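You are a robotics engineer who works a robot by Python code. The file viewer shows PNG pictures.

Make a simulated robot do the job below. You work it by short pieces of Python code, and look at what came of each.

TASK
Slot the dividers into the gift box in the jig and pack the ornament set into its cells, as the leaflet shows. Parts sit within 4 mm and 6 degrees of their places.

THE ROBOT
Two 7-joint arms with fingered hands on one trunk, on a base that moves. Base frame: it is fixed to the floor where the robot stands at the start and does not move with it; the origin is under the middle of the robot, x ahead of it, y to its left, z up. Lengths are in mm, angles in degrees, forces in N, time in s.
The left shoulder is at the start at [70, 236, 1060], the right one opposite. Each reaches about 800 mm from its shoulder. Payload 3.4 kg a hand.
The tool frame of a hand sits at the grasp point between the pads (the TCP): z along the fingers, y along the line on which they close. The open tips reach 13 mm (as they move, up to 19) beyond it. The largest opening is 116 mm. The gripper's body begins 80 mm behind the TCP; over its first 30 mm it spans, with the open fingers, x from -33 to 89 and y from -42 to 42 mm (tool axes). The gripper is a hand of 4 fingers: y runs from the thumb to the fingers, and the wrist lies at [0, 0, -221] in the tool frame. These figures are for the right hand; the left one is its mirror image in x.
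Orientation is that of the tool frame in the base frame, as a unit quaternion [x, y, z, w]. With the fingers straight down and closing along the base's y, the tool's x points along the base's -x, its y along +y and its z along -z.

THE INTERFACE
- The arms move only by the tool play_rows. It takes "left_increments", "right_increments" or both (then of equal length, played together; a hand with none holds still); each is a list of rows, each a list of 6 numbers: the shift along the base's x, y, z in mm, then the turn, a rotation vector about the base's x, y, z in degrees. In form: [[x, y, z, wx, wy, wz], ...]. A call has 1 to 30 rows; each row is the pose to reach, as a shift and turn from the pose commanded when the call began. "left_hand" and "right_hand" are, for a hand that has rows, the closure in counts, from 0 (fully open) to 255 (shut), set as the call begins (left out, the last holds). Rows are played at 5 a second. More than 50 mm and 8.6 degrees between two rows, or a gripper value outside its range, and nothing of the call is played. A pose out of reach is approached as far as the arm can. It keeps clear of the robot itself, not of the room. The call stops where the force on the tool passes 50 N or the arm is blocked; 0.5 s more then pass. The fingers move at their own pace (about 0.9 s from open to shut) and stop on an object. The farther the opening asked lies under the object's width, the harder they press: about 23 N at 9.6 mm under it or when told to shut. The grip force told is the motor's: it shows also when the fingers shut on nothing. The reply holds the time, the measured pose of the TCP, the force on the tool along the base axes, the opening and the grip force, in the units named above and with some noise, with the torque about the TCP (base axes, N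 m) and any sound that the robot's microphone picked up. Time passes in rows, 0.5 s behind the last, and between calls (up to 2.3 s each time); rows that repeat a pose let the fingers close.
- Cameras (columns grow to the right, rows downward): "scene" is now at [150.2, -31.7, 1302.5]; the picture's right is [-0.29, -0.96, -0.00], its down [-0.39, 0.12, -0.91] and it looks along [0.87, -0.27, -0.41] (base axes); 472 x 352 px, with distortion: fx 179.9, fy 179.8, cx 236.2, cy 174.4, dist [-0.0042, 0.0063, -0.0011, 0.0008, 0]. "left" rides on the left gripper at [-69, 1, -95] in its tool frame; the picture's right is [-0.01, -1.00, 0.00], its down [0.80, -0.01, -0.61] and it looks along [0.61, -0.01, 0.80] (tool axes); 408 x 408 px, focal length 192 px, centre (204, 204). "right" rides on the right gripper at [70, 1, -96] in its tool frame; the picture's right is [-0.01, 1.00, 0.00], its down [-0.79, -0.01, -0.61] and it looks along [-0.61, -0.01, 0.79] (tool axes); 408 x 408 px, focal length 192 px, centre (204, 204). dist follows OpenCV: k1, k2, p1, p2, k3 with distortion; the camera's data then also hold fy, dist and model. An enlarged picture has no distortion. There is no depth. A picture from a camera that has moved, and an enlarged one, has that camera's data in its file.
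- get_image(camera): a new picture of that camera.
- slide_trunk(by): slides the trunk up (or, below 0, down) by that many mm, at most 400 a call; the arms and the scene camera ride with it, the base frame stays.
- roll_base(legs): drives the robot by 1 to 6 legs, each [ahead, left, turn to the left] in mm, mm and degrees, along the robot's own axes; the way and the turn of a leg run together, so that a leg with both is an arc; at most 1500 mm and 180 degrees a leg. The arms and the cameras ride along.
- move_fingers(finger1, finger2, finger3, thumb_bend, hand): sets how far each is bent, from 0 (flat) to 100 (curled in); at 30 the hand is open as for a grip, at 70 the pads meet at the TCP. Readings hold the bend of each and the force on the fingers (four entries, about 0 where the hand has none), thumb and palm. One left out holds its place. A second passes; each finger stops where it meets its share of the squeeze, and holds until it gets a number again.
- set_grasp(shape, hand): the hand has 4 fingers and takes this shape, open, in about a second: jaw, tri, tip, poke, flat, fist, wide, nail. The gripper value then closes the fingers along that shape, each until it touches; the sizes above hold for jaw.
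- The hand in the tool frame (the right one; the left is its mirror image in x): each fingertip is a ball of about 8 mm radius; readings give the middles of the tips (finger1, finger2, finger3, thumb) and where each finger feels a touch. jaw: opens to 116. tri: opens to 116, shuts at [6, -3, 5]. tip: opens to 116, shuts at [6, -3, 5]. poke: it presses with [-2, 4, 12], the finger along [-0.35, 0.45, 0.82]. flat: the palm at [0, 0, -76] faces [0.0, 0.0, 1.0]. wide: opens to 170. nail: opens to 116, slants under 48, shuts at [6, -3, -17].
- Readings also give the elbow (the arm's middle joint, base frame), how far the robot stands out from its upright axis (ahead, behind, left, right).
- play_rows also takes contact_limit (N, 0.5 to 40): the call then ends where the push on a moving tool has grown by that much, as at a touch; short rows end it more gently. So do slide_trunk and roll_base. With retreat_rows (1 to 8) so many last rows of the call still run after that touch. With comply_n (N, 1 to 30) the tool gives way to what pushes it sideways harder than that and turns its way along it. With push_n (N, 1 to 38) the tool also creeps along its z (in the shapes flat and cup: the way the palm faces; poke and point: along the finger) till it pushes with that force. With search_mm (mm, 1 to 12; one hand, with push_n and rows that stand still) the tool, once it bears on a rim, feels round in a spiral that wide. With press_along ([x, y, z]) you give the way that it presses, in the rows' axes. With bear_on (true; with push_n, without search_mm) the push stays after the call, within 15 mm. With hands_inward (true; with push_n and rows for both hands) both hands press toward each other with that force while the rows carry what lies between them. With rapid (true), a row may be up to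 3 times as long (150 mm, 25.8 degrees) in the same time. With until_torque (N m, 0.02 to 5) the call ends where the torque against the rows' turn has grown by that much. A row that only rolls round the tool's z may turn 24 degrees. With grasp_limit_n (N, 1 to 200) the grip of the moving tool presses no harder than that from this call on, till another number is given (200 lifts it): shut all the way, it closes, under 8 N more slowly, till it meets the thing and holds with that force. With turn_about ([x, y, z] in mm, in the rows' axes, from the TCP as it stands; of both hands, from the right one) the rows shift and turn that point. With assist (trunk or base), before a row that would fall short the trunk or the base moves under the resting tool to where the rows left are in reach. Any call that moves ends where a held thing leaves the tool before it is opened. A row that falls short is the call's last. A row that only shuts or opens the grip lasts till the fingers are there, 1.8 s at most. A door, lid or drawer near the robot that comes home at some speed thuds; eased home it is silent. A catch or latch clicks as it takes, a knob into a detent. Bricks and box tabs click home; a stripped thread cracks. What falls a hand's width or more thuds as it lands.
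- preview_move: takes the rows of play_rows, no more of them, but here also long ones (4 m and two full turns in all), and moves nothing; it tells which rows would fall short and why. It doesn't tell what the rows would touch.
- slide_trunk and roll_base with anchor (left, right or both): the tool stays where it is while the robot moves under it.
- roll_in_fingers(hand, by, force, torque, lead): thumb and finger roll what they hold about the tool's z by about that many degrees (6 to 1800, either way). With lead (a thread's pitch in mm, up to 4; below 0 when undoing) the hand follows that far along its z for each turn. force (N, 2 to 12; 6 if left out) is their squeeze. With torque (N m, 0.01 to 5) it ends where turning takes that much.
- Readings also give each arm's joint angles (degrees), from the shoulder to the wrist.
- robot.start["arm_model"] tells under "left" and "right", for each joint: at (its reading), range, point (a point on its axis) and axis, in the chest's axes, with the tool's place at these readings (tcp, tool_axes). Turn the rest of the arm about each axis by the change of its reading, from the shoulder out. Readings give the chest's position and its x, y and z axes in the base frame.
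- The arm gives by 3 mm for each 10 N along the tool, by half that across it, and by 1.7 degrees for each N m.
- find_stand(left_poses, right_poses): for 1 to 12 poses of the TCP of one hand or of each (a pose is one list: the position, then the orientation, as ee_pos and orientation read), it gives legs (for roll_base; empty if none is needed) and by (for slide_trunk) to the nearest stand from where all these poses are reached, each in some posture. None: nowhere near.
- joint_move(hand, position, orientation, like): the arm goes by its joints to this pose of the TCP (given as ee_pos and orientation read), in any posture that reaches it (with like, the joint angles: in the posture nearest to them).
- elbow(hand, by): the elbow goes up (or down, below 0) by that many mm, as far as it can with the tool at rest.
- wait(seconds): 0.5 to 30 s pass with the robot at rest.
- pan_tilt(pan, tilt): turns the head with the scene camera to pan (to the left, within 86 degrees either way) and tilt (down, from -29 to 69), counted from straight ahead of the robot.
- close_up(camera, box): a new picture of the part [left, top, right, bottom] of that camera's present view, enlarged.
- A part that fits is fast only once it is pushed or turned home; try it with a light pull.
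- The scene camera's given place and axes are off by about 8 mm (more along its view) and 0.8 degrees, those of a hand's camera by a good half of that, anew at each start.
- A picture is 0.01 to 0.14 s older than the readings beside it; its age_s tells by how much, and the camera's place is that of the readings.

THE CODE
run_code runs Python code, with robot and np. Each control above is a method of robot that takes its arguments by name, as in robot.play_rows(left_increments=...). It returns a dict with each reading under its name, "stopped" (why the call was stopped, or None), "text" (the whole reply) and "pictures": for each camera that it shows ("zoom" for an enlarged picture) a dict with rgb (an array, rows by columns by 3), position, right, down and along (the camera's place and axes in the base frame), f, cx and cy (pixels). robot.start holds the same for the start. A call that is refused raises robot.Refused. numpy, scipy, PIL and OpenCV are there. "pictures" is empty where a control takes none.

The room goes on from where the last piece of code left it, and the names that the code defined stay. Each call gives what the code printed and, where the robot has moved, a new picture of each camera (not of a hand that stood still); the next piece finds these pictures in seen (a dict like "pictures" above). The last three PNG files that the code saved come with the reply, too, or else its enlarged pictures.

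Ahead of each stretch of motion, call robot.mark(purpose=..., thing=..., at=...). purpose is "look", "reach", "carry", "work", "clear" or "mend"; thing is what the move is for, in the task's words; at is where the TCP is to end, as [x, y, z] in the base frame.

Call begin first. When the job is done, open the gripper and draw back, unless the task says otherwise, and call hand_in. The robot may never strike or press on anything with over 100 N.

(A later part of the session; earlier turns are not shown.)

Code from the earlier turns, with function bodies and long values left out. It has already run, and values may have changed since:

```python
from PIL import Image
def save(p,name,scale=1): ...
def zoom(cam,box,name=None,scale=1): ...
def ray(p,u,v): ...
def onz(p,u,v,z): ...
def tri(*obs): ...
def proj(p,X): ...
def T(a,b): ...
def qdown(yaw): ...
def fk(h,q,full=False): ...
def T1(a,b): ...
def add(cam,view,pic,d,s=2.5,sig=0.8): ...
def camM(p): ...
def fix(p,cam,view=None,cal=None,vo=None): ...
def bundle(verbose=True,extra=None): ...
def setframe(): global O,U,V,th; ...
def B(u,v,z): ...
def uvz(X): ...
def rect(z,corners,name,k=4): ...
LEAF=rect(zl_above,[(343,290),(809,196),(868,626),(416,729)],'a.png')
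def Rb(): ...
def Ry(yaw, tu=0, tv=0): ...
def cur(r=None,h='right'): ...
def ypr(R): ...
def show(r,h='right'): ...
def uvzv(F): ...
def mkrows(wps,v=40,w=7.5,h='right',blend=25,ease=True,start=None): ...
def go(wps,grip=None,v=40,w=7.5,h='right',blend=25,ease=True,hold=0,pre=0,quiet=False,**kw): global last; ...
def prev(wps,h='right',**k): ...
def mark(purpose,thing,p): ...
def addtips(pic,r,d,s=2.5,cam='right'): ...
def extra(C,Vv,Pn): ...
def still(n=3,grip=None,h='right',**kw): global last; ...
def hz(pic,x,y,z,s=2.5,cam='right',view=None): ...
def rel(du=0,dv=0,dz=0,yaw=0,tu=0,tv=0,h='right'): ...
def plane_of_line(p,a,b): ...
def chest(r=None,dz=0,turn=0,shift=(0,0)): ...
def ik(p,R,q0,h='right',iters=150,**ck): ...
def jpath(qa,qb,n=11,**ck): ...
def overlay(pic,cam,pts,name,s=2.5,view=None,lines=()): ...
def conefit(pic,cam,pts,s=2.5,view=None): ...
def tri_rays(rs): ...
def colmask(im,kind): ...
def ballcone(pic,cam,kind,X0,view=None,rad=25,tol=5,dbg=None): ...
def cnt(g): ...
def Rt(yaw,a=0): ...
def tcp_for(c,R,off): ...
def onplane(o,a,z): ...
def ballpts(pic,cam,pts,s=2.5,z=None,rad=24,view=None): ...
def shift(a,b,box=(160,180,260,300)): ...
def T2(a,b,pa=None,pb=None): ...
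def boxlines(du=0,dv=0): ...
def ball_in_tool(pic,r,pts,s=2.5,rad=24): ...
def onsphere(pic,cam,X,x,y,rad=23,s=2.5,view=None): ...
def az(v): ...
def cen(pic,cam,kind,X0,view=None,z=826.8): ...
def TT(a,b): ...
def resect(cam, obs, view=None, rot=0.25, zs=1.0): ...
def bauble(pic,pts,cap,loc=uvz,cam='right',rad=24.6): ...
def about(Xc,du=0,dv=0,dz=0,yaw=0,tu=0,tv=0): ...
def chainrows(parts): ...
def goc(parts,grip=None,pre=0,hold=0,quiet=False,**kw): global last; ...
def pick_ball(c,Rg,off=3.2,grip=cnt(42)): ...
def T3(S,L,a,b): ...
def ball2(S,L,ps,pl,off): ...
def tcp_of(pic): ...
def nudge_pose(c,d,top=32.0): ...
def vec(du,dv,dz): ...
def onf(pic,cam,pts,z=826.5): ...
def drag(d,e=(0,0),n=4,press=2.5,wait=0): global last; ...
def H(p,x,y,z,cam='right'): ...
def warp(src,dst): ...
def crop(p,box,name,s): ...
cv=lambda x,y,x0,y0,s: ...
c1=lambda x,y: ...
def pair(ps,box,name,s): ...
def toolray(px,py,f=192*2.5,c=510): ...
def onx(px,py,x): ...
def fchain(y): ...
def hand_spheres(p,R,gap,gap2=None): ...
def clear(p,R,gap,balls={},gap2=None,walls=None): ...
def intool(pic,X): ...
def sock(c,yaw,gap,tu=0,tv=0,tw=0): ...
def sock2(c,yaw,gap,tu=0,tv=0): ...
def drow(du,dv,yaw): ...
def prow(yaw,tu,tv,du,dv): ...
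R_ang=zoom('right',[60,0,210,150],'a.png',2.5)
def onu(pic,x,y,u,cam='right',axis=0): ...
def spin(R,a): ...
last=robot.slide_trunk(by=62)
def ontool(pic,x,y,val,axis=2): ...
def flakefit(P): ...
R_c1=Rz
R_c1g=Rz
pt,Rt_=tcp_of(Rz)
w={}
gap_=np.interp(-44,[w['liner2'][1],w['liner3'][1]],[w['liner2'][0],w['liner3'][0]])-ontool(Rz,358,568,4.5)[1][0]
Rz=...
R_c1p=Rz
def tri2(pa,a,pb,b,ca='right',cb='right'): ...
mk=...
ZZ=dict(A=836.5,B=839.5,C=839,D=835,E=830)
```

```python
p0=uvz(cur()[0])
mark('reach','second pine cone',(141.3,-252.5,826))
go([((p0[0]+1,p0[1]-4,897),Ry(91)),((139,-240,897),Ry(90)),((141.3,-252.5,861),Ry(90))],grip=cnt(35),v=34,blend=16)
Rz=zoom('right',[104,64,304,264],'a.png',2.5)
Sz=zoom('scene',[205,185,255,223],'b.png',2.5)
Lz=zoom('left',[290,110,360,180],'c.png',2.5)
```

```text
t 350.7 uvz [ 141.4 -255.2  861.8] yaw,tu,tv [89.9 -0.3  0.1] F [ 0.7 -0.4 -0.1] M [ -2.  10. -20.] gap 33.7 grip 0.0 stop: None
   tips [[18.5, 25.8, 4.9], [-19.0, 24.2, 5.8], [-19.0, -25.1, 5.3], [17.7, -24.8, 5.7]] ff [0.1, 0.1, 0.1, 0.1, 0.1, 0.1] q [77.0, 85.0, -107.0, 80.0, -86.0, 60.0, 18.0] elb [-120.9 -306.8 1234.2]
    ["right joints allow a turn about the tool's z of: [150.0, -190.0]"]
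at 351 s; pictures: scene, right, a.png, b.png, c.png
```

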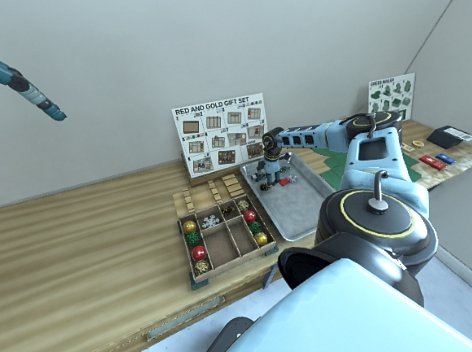

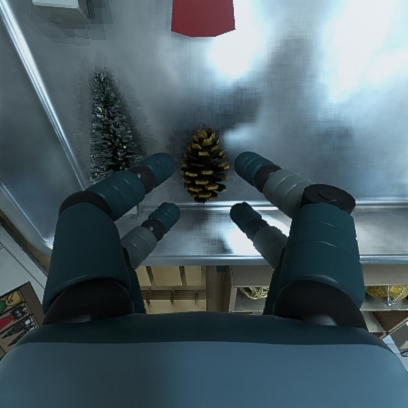

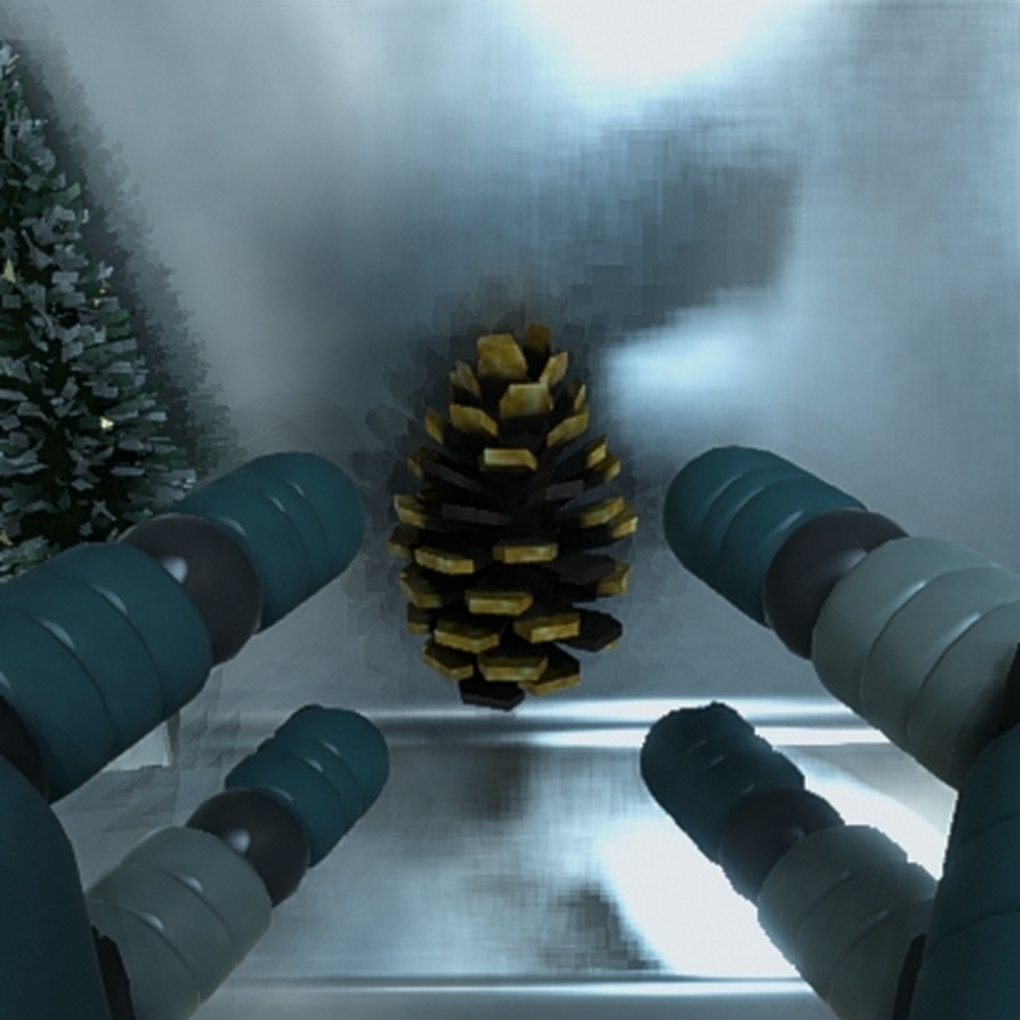

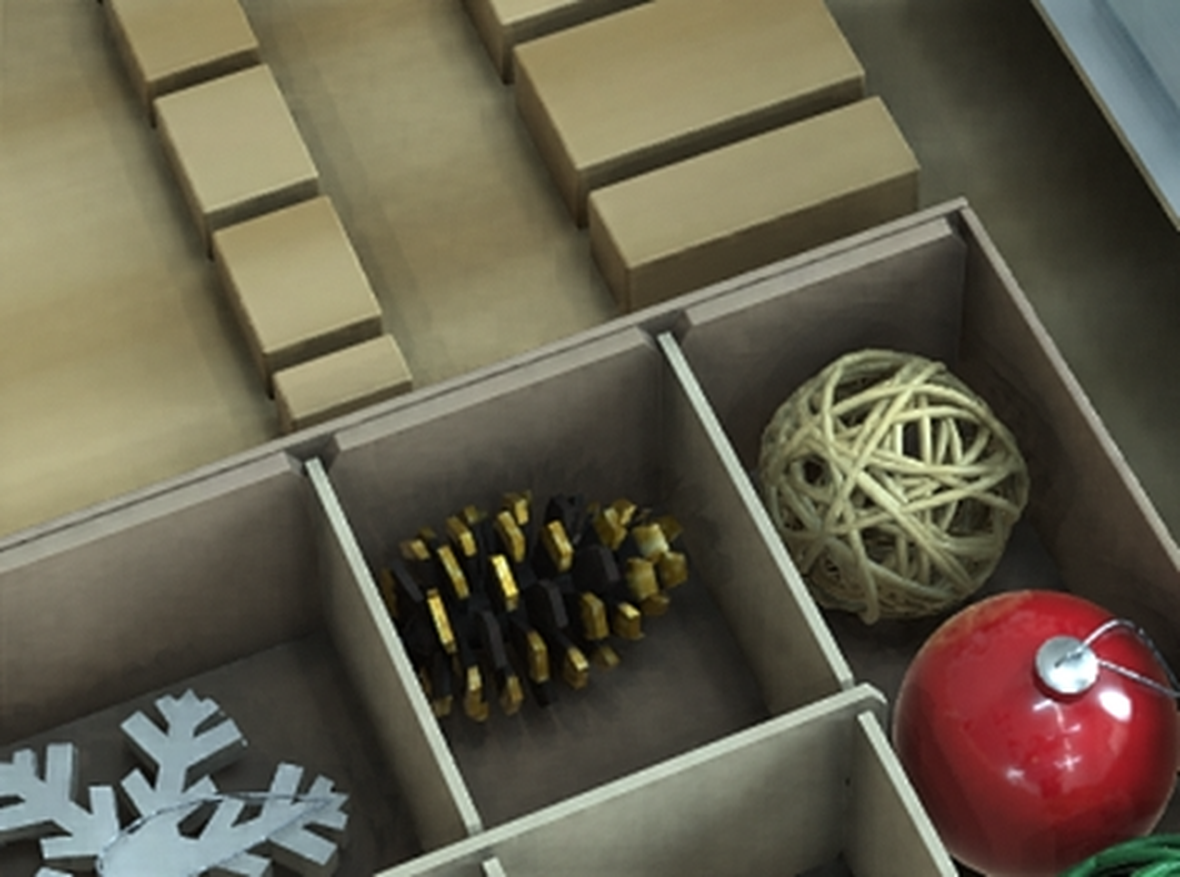

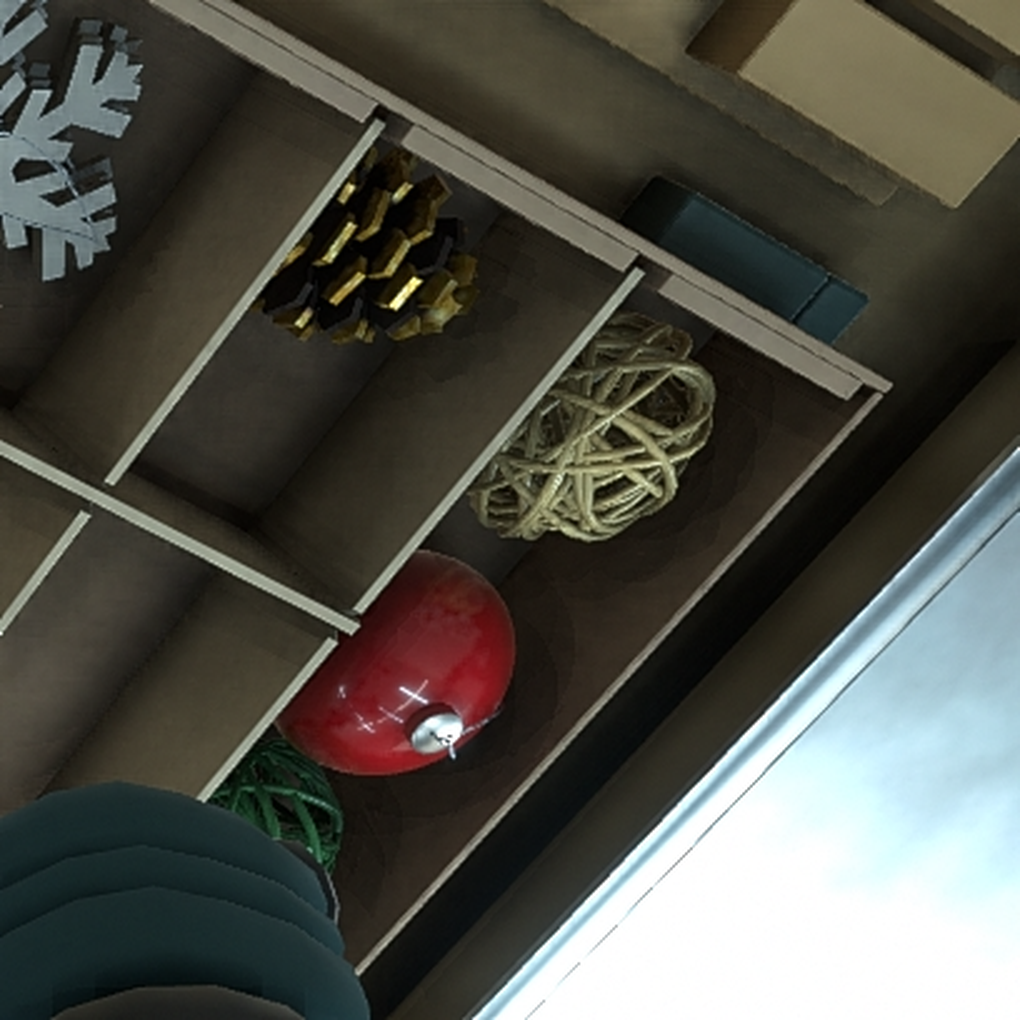

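```python
R_c2=Rz
pt=uvz(tcp_of(R_c2)[0]); pt1=uvz(tcp_of(R_c1)[0])
sh=np.mean([H(R_c2,*a,z)-H(R_c1,*b,z) for a,b,z in (((509,459),(518,478),833),((525,551),(533,570),838),((499,601),(508,620),838),((513,666),(521,685),835))],0)
d=np.array([76.2,-249.8,826.5])+sh-pt; print(pt,sh,d)
p0=uvz(cur()[0])
go([(tuple(p0+[d[0],d[1],-12]),Ry(90)),(tuple(p0+d),Ry(90))],v=9,blend=4,contact_limit=2)
assert last['stopped'] is None
still(4,grip=255,grasp_limit_n=3)
assert min(np.array(last['right_finger forces'])[[0,1,2,4]])>1.5
p0=uvz(cur()[0])
mark('carry','second pine cone',(50,-43.5,870))
go([((p0[0],p0[1],860),Ry(90)),((p0[0]-3,p0[1]+10,900),Ry(90)),((54,-60,900),Ry(91.3)),((50,-44,890),Ry(91.3)),((50,-44,877),Ry(91.3))],v=22,blend=12,hold=1)
Rz=zoom('right',[104,84,304,284],'a.png',2.5)
```

```text
[ 141.6 -254.2  862.2] [65.9 -5.2  0. ] [  0.5  -0.8 -35.7]
t 352.9 uvz [ 141.3 -254.9  825.5] yaw,tu,tv [89.8  0.2 -0.1] F [-0.2 -0.5 -0.2] M [ 8. 12. 30.] gap 33.7 grip 0.0 stop: None
   tips [[18.5, 25.8, 4.9], [-19.0, 24.2, 5.8], [-19.0, -25.1, 5.3], [17.7, -24.8, 5.7]] ff [0.0, 0.0, 0.0, 0.0, 0.0, 0.0] q [72.0, 81.0, -109.0, 74.0, -82.0, 54.0, 16.0] elb [-107.3 -293.5 1224.2]
    ["right joints allow a turn about the tool's z of: [150.0, -180.0]"]
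t 354.3 uvz [ 141.2 -254.8  825.6] yaw,tu,tv [89.8  0.2 -0.1] F [-0.2 -0.1  0.4] M [  2. -10.  10.] gap 21.9 grip 3.0 stop: None
   tips [[18.9, 17.5, 4.5], [-19.1, 18.9, 5.1], [-19.8, -19.6, 5.0], [18.2, -18.9, 4.3]] ff [2.7, 3.5, 3.5, 0.0, 2.7, 0.1] q [72.0, 81.0, -109.0, 74.0, -82.0, 54.0, 16.0] elb [-107.3 -293.5 1224.2]
    ["right joints allow a turn about the tool's z of: [150.0, -180.0]", 'right_mean force: [-0.26, 0.15, -0.05]', 'right_touch: [[15.7, 12.7, 4.0], [-15.2, 14.5, 4.8], [-15.9, -14.8, 4.9], [16.0, -12.8, 3.4]]']
t 358.0 uvz [ 50.2 -44.5 876.8] yaw,tu,tv [91.2  0.2  0.3] F [-0.6 -0.1 -0.4] M [-12.   8. -20.] gap 21.9 grip 3.1 stop: None
   tips [[18.9, 17.5, 4.5], [-19.1, 18.9, 5.1], [-19.8, -19.6, 5.0], [19.7, -19.4, 3.9]] ff [2.7, 3.5, 3.4, 0.0, 2.6, 0.0] q [77.0, 77.0, -105.0, 114.0, -105.0, 67.0, 64.0] elb [ -90.9 -283.4 1229.7]
    ["right joints allow a turn about the tool's z of: [110.0, -230.0]", 'right_touch: [[15.8, 12.0, 3.9], [-16.6, 12.9, 4.7], [-16.0, -15.4, 4.9], [16.1, -13.2, 4.0]]']
at 358 s; pictures: scene, right, a.png
```

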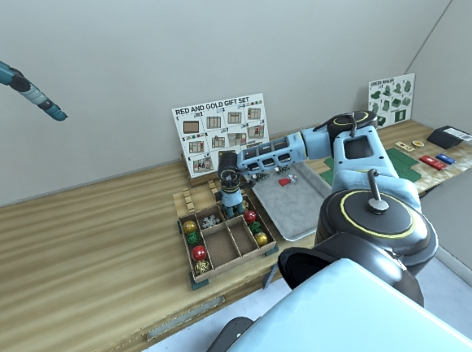

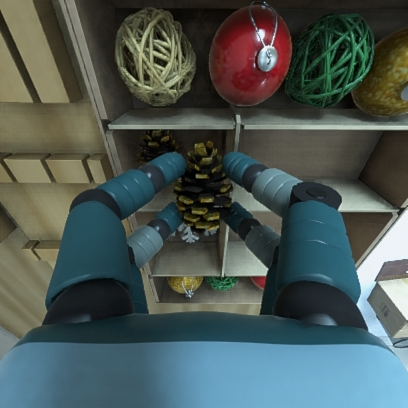

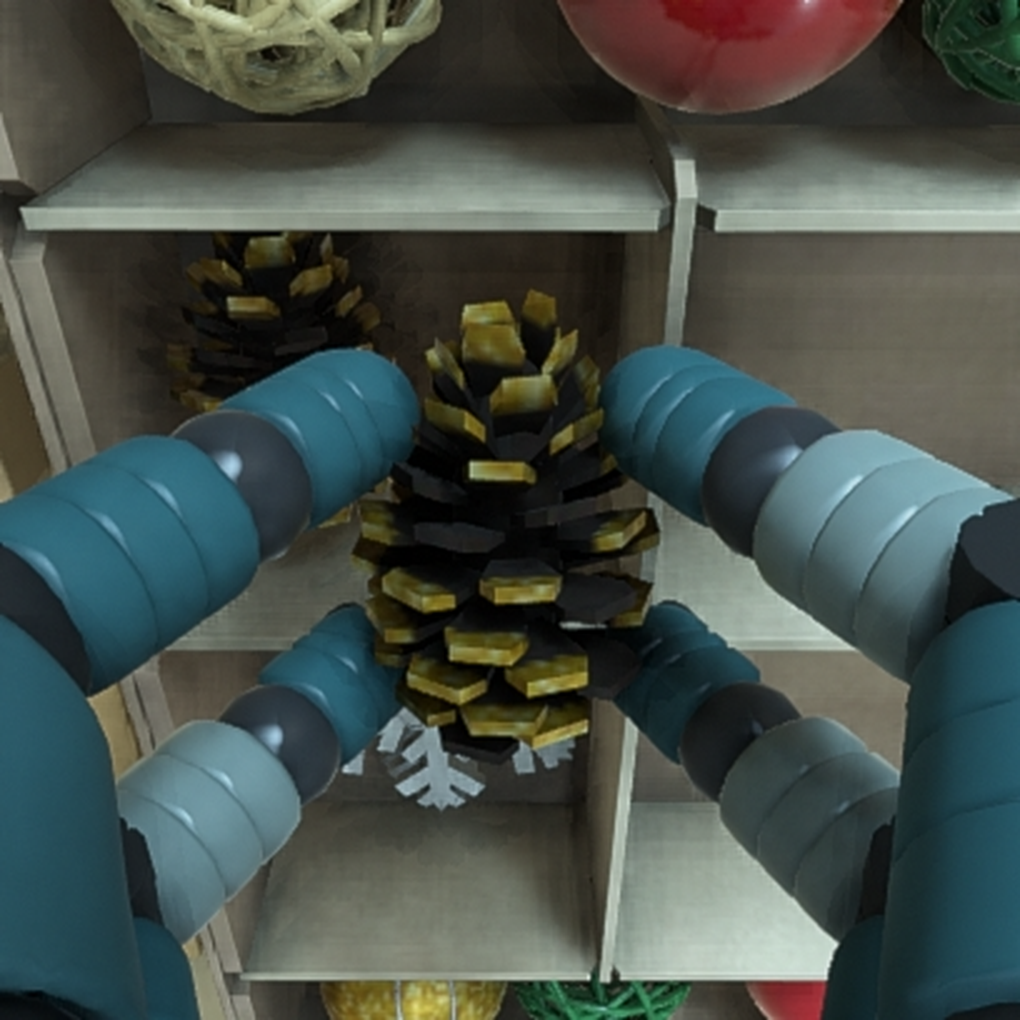

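```python
pt,Rt_=tcp_of(Rz); print(uvz(pt),ypr(Rt_))
for nm,(x,y,z) in dict(tip1=(537,290,9),tip2=(487,303,5),L=(352,556,3.8),R=(660,535,3.8),L2=(367,605,3.8),R2=(654,590,3.8),L3=(425,355,3.8),R3=(579,338,3.8),base=(490,763,-10.5)).items(): print(nm,ontool(Rz,x,y,z))
for nm,(x,y,z) in dict(d3a=(30,230,853.8),d3b=(655,231,853.8),liner2=(43,260,854.2),liner3=(95,450,854.2),cross1=(667,340,853.8),cross2=(624,735,853.8),cross3=(600,975,853.8),crossbase=(625,240,803.3),crossbase2=(587,802,803.3),d2=(200,650,853.8)).items(): print(nm,H(Rz,x,y,z))
print('cone1',H(Rz,252,308,834.5),H(R_c1p,506,321,834.5))
```

```text
[ 50.9 -43.1 878. ] [91.4  0.1  0.2]
tip1 (array([34.1,  2.8,  9. ]), array([ 48.8, -77.3, 868.9]))
tip2 (array([34.2, -2.5,  5. ]), array([ 54.2, -77.2, 872.9]))
L (array([  2.8, -20.1,   3.8]), array([ 71.1, -45.5, 874.1]))
R (array([ 5.6, 18. ,  3.8]), array([ 33. , -49.1, 874.2]))
L2 (array([ -4.8, -19. ,   3.8]), array([ 69.8, -37.8, 874.1]))
R2 (array([-2.7, 17.9,  3.8]), array([ 32.9, -40.8, 874.2]))
L3 (array([29. , -9.4,  3.8]), array([ 60.9, -71.8, 874.1]))
R3 (array([30.7,  7.3,  3.8]), array([ 44.3, -74. , 874.2]))
base (array([-19.2,  -3.2, -10.5]), array([ 53.6, -23.9, 888.5]))
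d3a [109.6 -78.5 853.8]
d3b [ 34.3 -79.4 853.8]
liner2 [108.8 -75.1 854.2]
liner3 [108.8 -49.2 854.2]
cross1 [ 31.4 -65.8 853.8]
cross2 [ 31.1   4.9 853.8]
cross3 [ 30.3  77.2 853.8]
crossbase [ 31.9 -63.4 803.3]
crossbase2 [ 29.9  78.3 803.3]
d2 [100.8 -13.2 853.8]
cone1 [ 89.3 -62.2 834.5] [ 91.3 -62.6 834.5]
at 358 s; pictures: none, as the robot has not moved
```

```python
go([rel(du=-1.2,dv=1.7,dz=-6.5)],v=3,hold=1)
Rz=zoom('right',[104,84,304,284],'a.png',2.5)
pt,Rt_=tcp_of(Rz); print(uvz(pt),ypr(Rt_))
```

```text
t 359.1 uvz [ 49.8 -43.8 869.3] yaw,tu,tv [91.2  0.2  0.3] F [-0.7 -0.3  0.5] M [  0.   0. -30.] gap 21.9 grip 2.9 stop: None
   tips [[18.9, 17.5, 4.5], [-19.1, 18.9, 5.1], [-19.8, -19.6, 5.0], [19.7, -19.4, 3.9]] ff [2.7, 3.5, 3.4, 0.0, 2.7, 0.0] q [76.0, 76.0, -105.0, 114.0, -105.0, 66.0, 64.0] elb [ -93.2 -280.2 1225.6]
    ["right joints allow a turn about the tool's z of: [100.0, -230.0]", 'right_touch: [[16.0, 12.1, 4.1], [-15.9, 12.4, 5.3], [-15.6, -15.5, 4.8], [16.1, -13.2, 3.7]]']
[ 49.9 -41.5 870.9] [91.3  0.2  0.2]
at 359 s; pictures: scene, right, a.png
```

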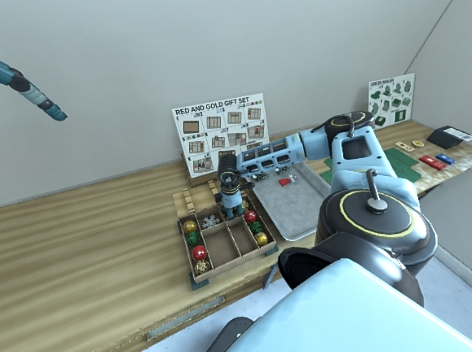

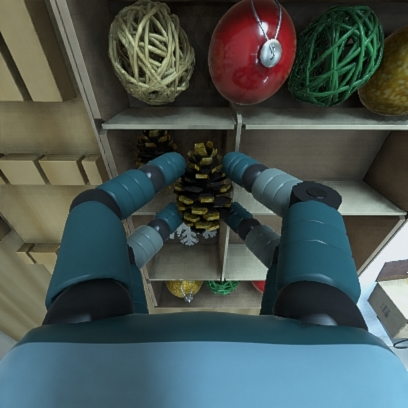

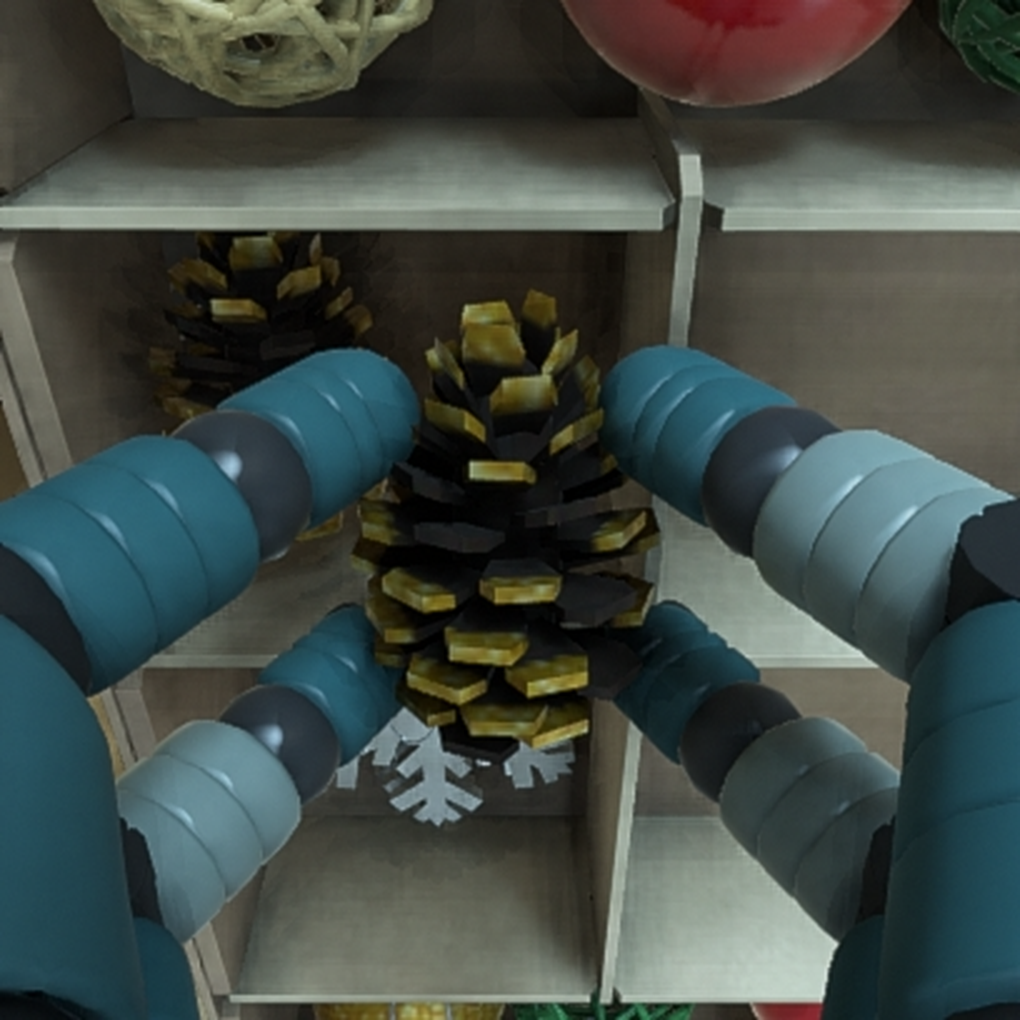

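```python
for nm,(x,y,z) in dict(tip2=(487,303,5),L=(352,556,3.8),R=(660,535,3.8)).items(): print(nm,ontool(Rz,x,y,z))
w={}
for nm,(x,y,z) in dict(d3a=(30,228,853.8),d3b=(660,229,853.8),cross1=(670,340,853.8),cross2=(627,735,853.8),liner=(70,470,854.2)).items(): w[nm]=H(Rz,x,y,z); print(nm,w[nm])
gap_=ontool(Rz,660,535,3.8)[1][0]-np.interp(-45,[w['cross1'][1],w['cross2'][1]],[w['cross1'][0],w['cross2'][0]]); print('gap',gap_)
if -0.1<gap_<1.2:
    mark('clear','second pine cone',(50,-44,895))
    still(3,grip=cnt(34))
    Rz=zoom('right',[104,84,304,284],'a.png',2.5)
    Lz=zoom('left',[290,110,360,180],'c.png',2.5)
```

```text
tip2 (array([34.2, -2.5,  5. ]), array([ 53.3, -75.6, 865.7]))
L (array([  2.8, -20.1,   3.8]), array([ 70.1, -43.9, 867. ]))
R (array([ 5.6, 18. ,  3.8]), array([ 32.1, -47.5, 867.1]))
d3a [105.2 -79.3 853.8]
d3b [ 33.9 -80.  853.8]
cross1 [ 31.3 -67.  853.8]
cross2 [ 30.9  -0.3 853.8]
liner [108.5 -48.4 854.2]
gap 0.9319340329835093
t 360.5 uvz [ 49.8 -43.  870.5] yaw,tu,tv [91.2  0.2  0.3] F [0.3 0.3 0.5] M [-31.   4. -20.] gap 34.0 grip 0.1 stop: None
   tips [[19.5, 25.6, 5.1], [-18.1, 25.0, 5.0], [-18.9, -24.8, 5.1], [18.4, -25.0, 3.9]] ff [0.0, 0.1, 0.0, 0.0, 0.0, 0.0] q [76.0, 76.0, -105.0, 114.0, -105.0, 66.0, 64.0] elb [ -93.2 -280.2 1225.6]
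    ["right joints allow a turn about the tool's z of: [100.0, -230.0]", 'right_mean force: [0.08, 0.03, 0.04]']
at 361 s; pictures: scene, right, a.png, c.png
```

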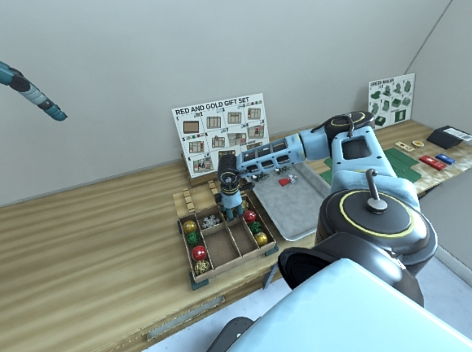

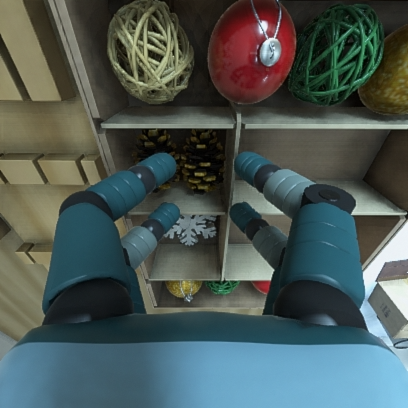

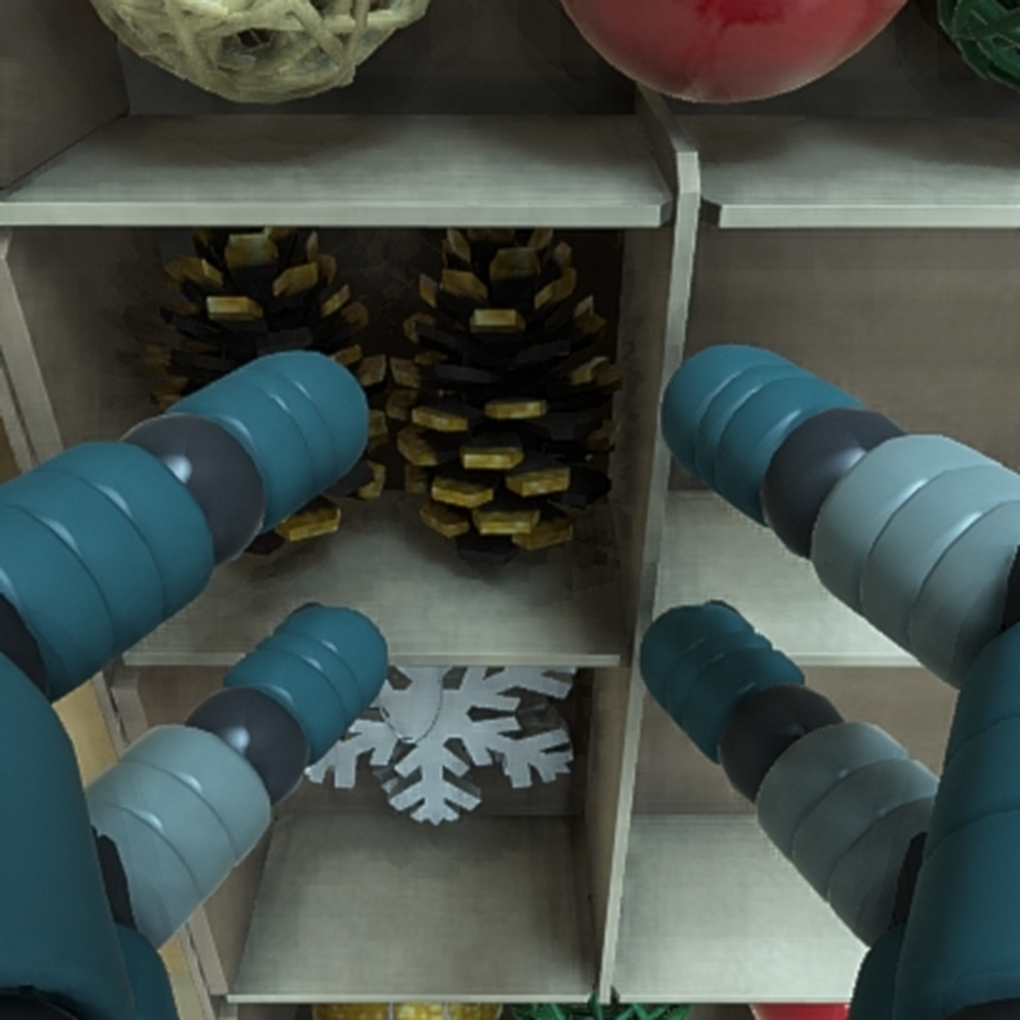

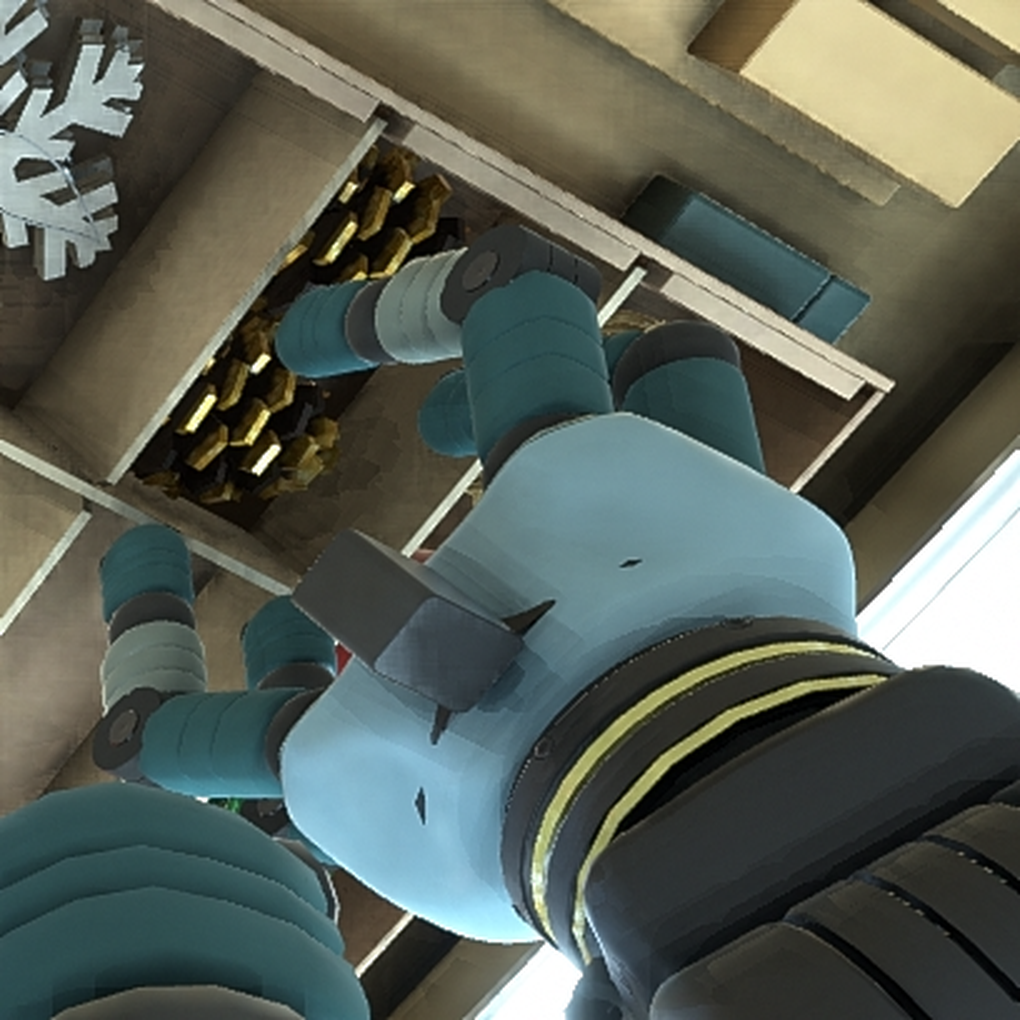

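```python
R_c2p=Rz
for k,(a,z) in dict(A=((496,320),834.5),B=((515,408),839.5),C=((492,457),839.5),D=((505,520),836.3)).items(): print(k,H(Rz,*a,z),H(R_c1p,*mk[k][2],z))
print('c1 A',H(Rz,234,307,834.5),'wid',H(Rz,387,400,822.3),H(Rz,622,380,822.3),H(Rz,147,375,822.3))
for nm,(x,y,z) in dict(d3a=(30,225,853.8),d3b=(655,227,853.8),cross1=(667,340,853.8),cross2=(624,735,853.8),liner=(64,465,854.2)).items(): print(nm,H(Rz,x,y,z))
S_a=zoom('scene',[268,164,308,194],'a.png',2.5)
save(R_ang,'b.png',2.5)
Image.fromarray(LEAF.astype(np.uint8)[440:900,640:950]).resize((620,920),Image.LANCZOS).save('c.png')
```

```text
A [ 52.4 -61.4 834.5] [ 91.3 -62.6 834.5]
B [ 49.6 -50.5 839.5] [ 88.8 -51.5 839.5]
C [ 52.9 -42.6 839.5] [ 92.3 -43.6 839.5]
D [ 50.9 -29.8 836.3] [ 90.1 -30.6 836.3]
c1 A [ 88.8 -62.8 834.5] wid [ 70.  -43.4 822.3] [ 32.6 -47.3 822.3] [107.7 -47.2 822.3]
d3a [104.8 -79.1 853.8]
d3b [ 34.3 -79.8 853.8]
cross1 [ 31.5 -66.6 853.8]
cross2 [ 31.2   0.  853.8]
liner [108.9 -48.7 854.2]
at 361 s; pictures: a.png, b.png, c.png
```

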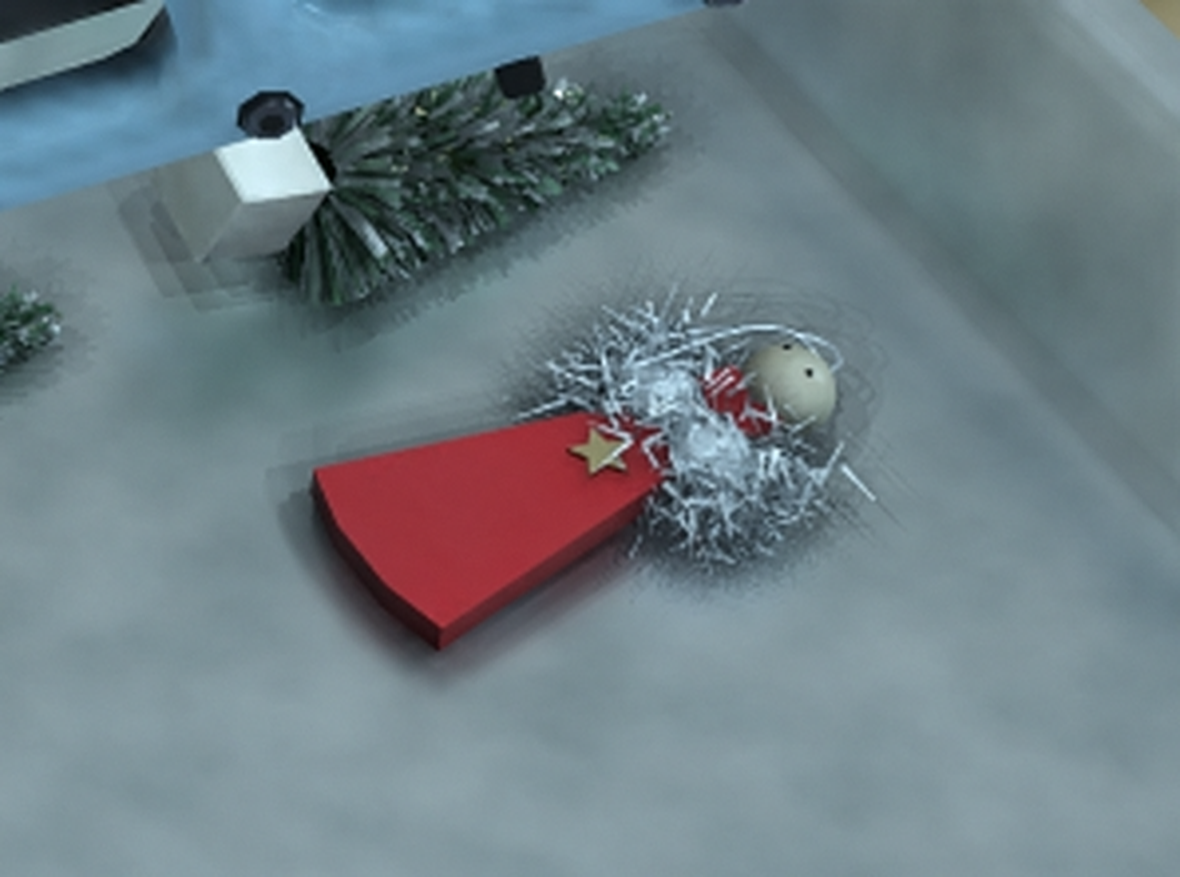

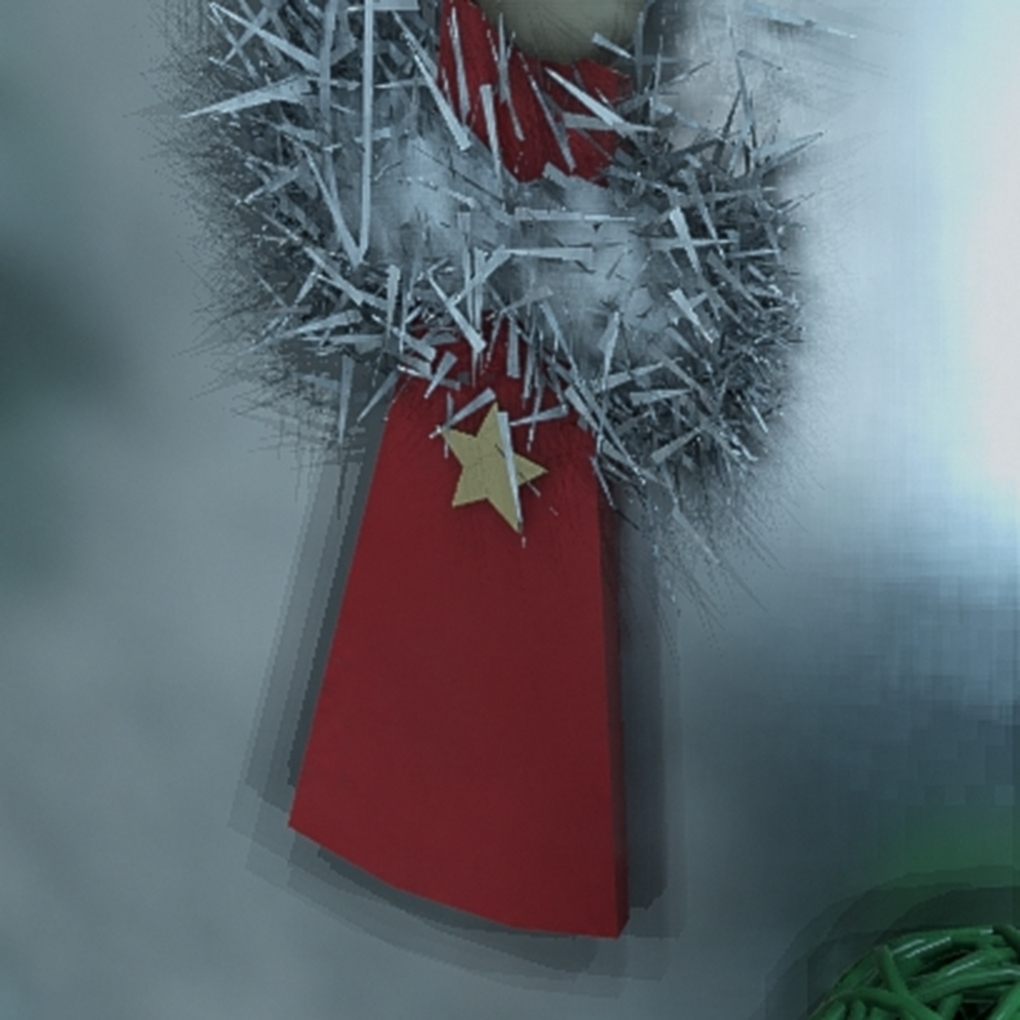

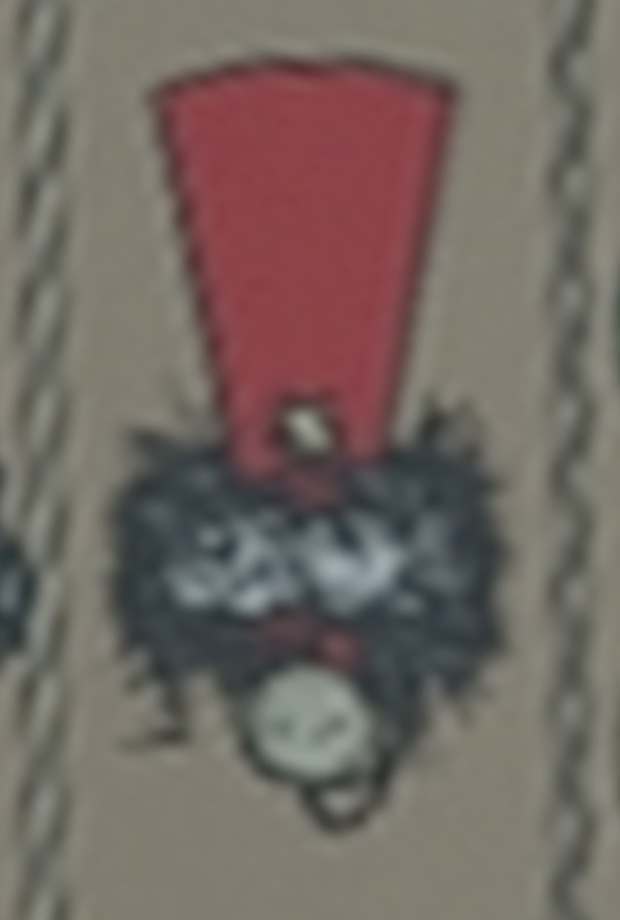

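```python
for nm,(a,b) in dict(cornerFar=((314,469),(289,824)),cornerNear=((440,626),(617,937)),cornerNearBot=((440,650),(629,917)),star=((598,451),(492,468)),wingFar=((665,393),(415,195)),wingNear=((712,447),(590,270))).items():
    print(nm,tri2(S_a,a,R_ang,b,'scene','right'))
print(uvz(fix(R_ang,'right')['position']))
print(H(S_a,792,385,812,'scene'),H(S_a,792,385,816,'scene'))
print(H(S_a,314,469,809,'scene'),H(S_a,440,626,809,'scene'),H(S_a,440,650,802,'scene'),H(S_a,598,451,813,'scene'))
print(H(R_ang,289,824,809),H(R_ang,617,937,809),H(R_ang,492,468,813),H(R_ang,390,412,812),H(R_ang,597,470,812))
```

```text
cornerFar (array([ 161. , -338.1,  808.2]), [0.4, 0.4])
cornerNear (array([ 123.1, -338. ,  808.2]), [0.1, 0.1])
cornerNearBot (array([ 122.8, -338.8,  802.5]), [0.3, 0.3])
star (array([ 142.3, -380.9,  812.5]), [0.1, 0.1])
wingFar (array([ 150.4, -399.1,  812.1]), [1.0, 1.0])
wingNear (array([ 135.7, -398.9,  812.4]), [0.0, 0.0])
[  98.5 -402.8  967.9]
[ 142.5 -420.   812. ] [ 139.7 -416.9  816. ]
[ 159.9 -337.6  809. ] [ 122.6 -337.5  809. ] [ 122.8 -339.2  802. ] [ 142.  -380.5  813. ]
[ 161.  -338.3  809. ] [ 123.1 -338.3  809. ] [ 142.1 -381.   813. ] [ 152.1 -382.   812. ] [ 132.7 -384.2  812. ]
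at 361 s; pictures: none, as the robot has not moved
```

```python
p0=uvz(cur()[0])
mark('reach','angel',(142,-361.5,816))
wps=[((p0[0]+1,p0[1]-4,897),Ry(91)),((137,-345,897),Ry(90)),((141.5,-361,858),Ry(90))]
prev(wps+[((141.5,-361,816),Ry(90))],v=38,blend=16)
go(wps,grip=cnt(43),v=38,blend=16)
Rz=zoom('right',[84,54,324,294],'a.png',2.5)
Sz=zoom('scene',[205,185,255,223],'b.png',2.5)
```

```text
every row is in reach
right fingertips at the last pose, as now bent (base frame): [[950.0, -619.0, 811.0], [957.0, -582.0, 811.0], [1006.0, -591.0, 811.0], [999.0, -628.0, 812.0]]
t 363.5 uvz [ 142.4 -361.1  857.4] yaw,tu,tv [90.5 -0.2 -0.3] F [-0.7  0.5 -0.3] M [ 28.  15. -10.] gap 42.8 grip 0.1 stop: None
   tips [[19.2, 29.4, 5.7], [-19.6, 29.6, 5.6], [-19.1, -28.9, 5.3], [18.2, -29.0, 4.4]] ff [0.0, 0.1, 0.1, 0.1, 0.1, 0.1] q [67.0, 85.0, -102.0, 60.0, -73.0, 59.0, -5.0] elb [-125.4 -309.8 1226.9]
    ["right joints allow a turn about the tool's z of: [170.0, -160.0]"]
at 364 s; pictures: scene, right, a.png, b.png
```

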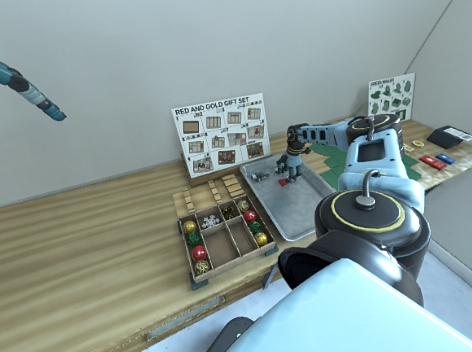

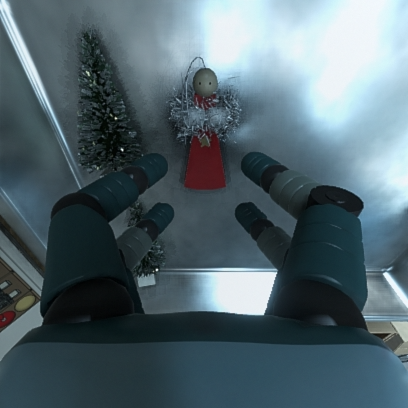

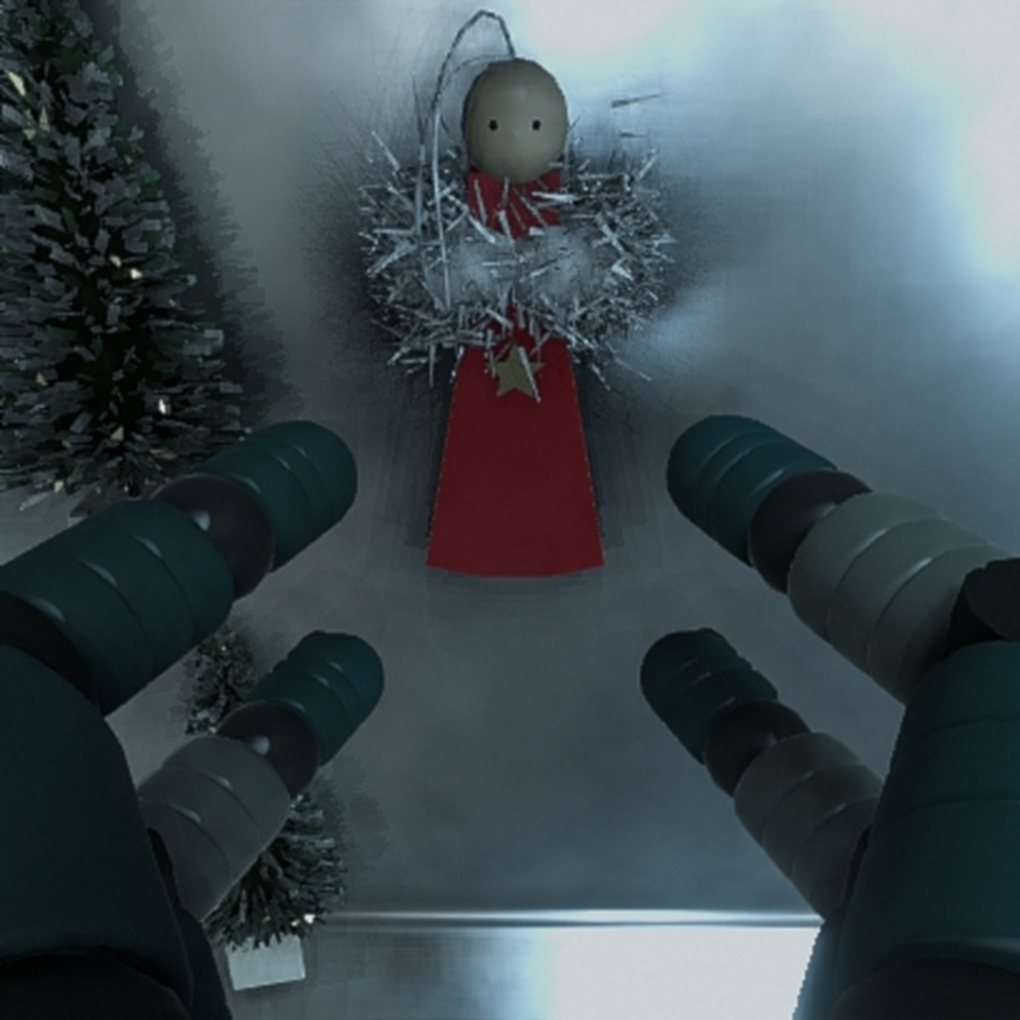

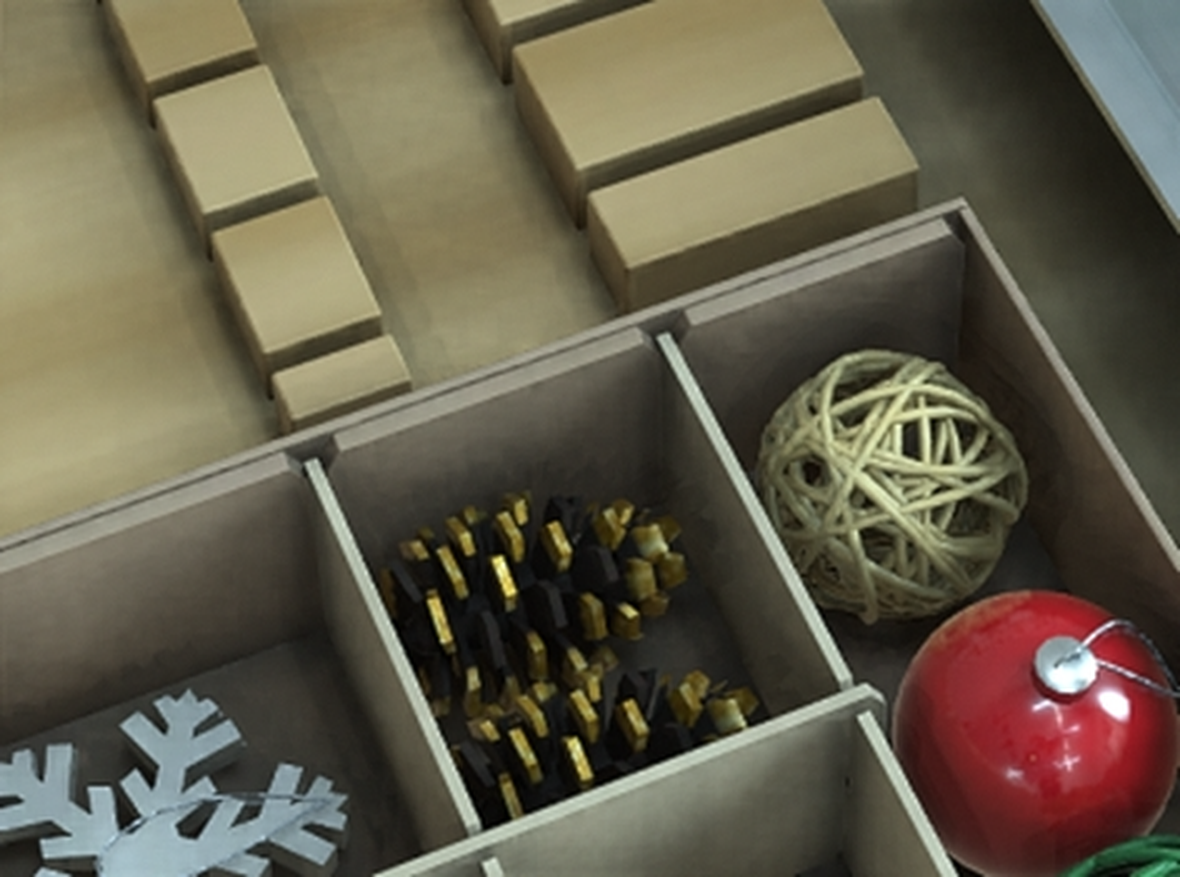

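```python
R_a1=Rz
pt,Rt_=tcp_of(Rz); print(uvz(pt),ypr(Rt_))
for nm,(x,y,z) in dict(cF=(426,565,808.2),cN=(605,565,808.2),star=(516,372,812.5),head=(516,122,812),wF=(458,360,811.5),wN=(570,352,811.5),wingF=(475,265,813),wingN=(560,265,813),fol=(255,430,822)).items():
    X=hz(Rz,x,y,z,cam='right'); print(nm,np.round(X,1),intool(Rz,B(*X)))
```

```text
[ 142.3 -360.   859. ] [90.5 -0.1 -0.4]
cF [ 161.3 -337.7  808.2] [-22.2 -18.9  50.9]
cN [ 123.  -337.9  808.2] [-22.4  19.4  50.6]
star [ 142.1 -380.8  812.5] [20.7  0.7 46.6]
head [ 142.2 -418.5  812. ] [58.4  0.9 47.2]
wF [ 152.4 -382.6  811.5] [22.6 -9.6 47.6]
wN [ 132.6 -384.   811.5] [23.8 10.2 47.5]
wingF [ 148.9 -398.6  813. ] [38.6 -5.9 46.2]
wingN [ 134.9 -398.6  813. ] [38.5  8.  46.1]
fol [ 187.5 -373.9  822. ] [ 14.2 -44.9  37.4]
at 364 s; pictures: none, as the robot has not moved
```

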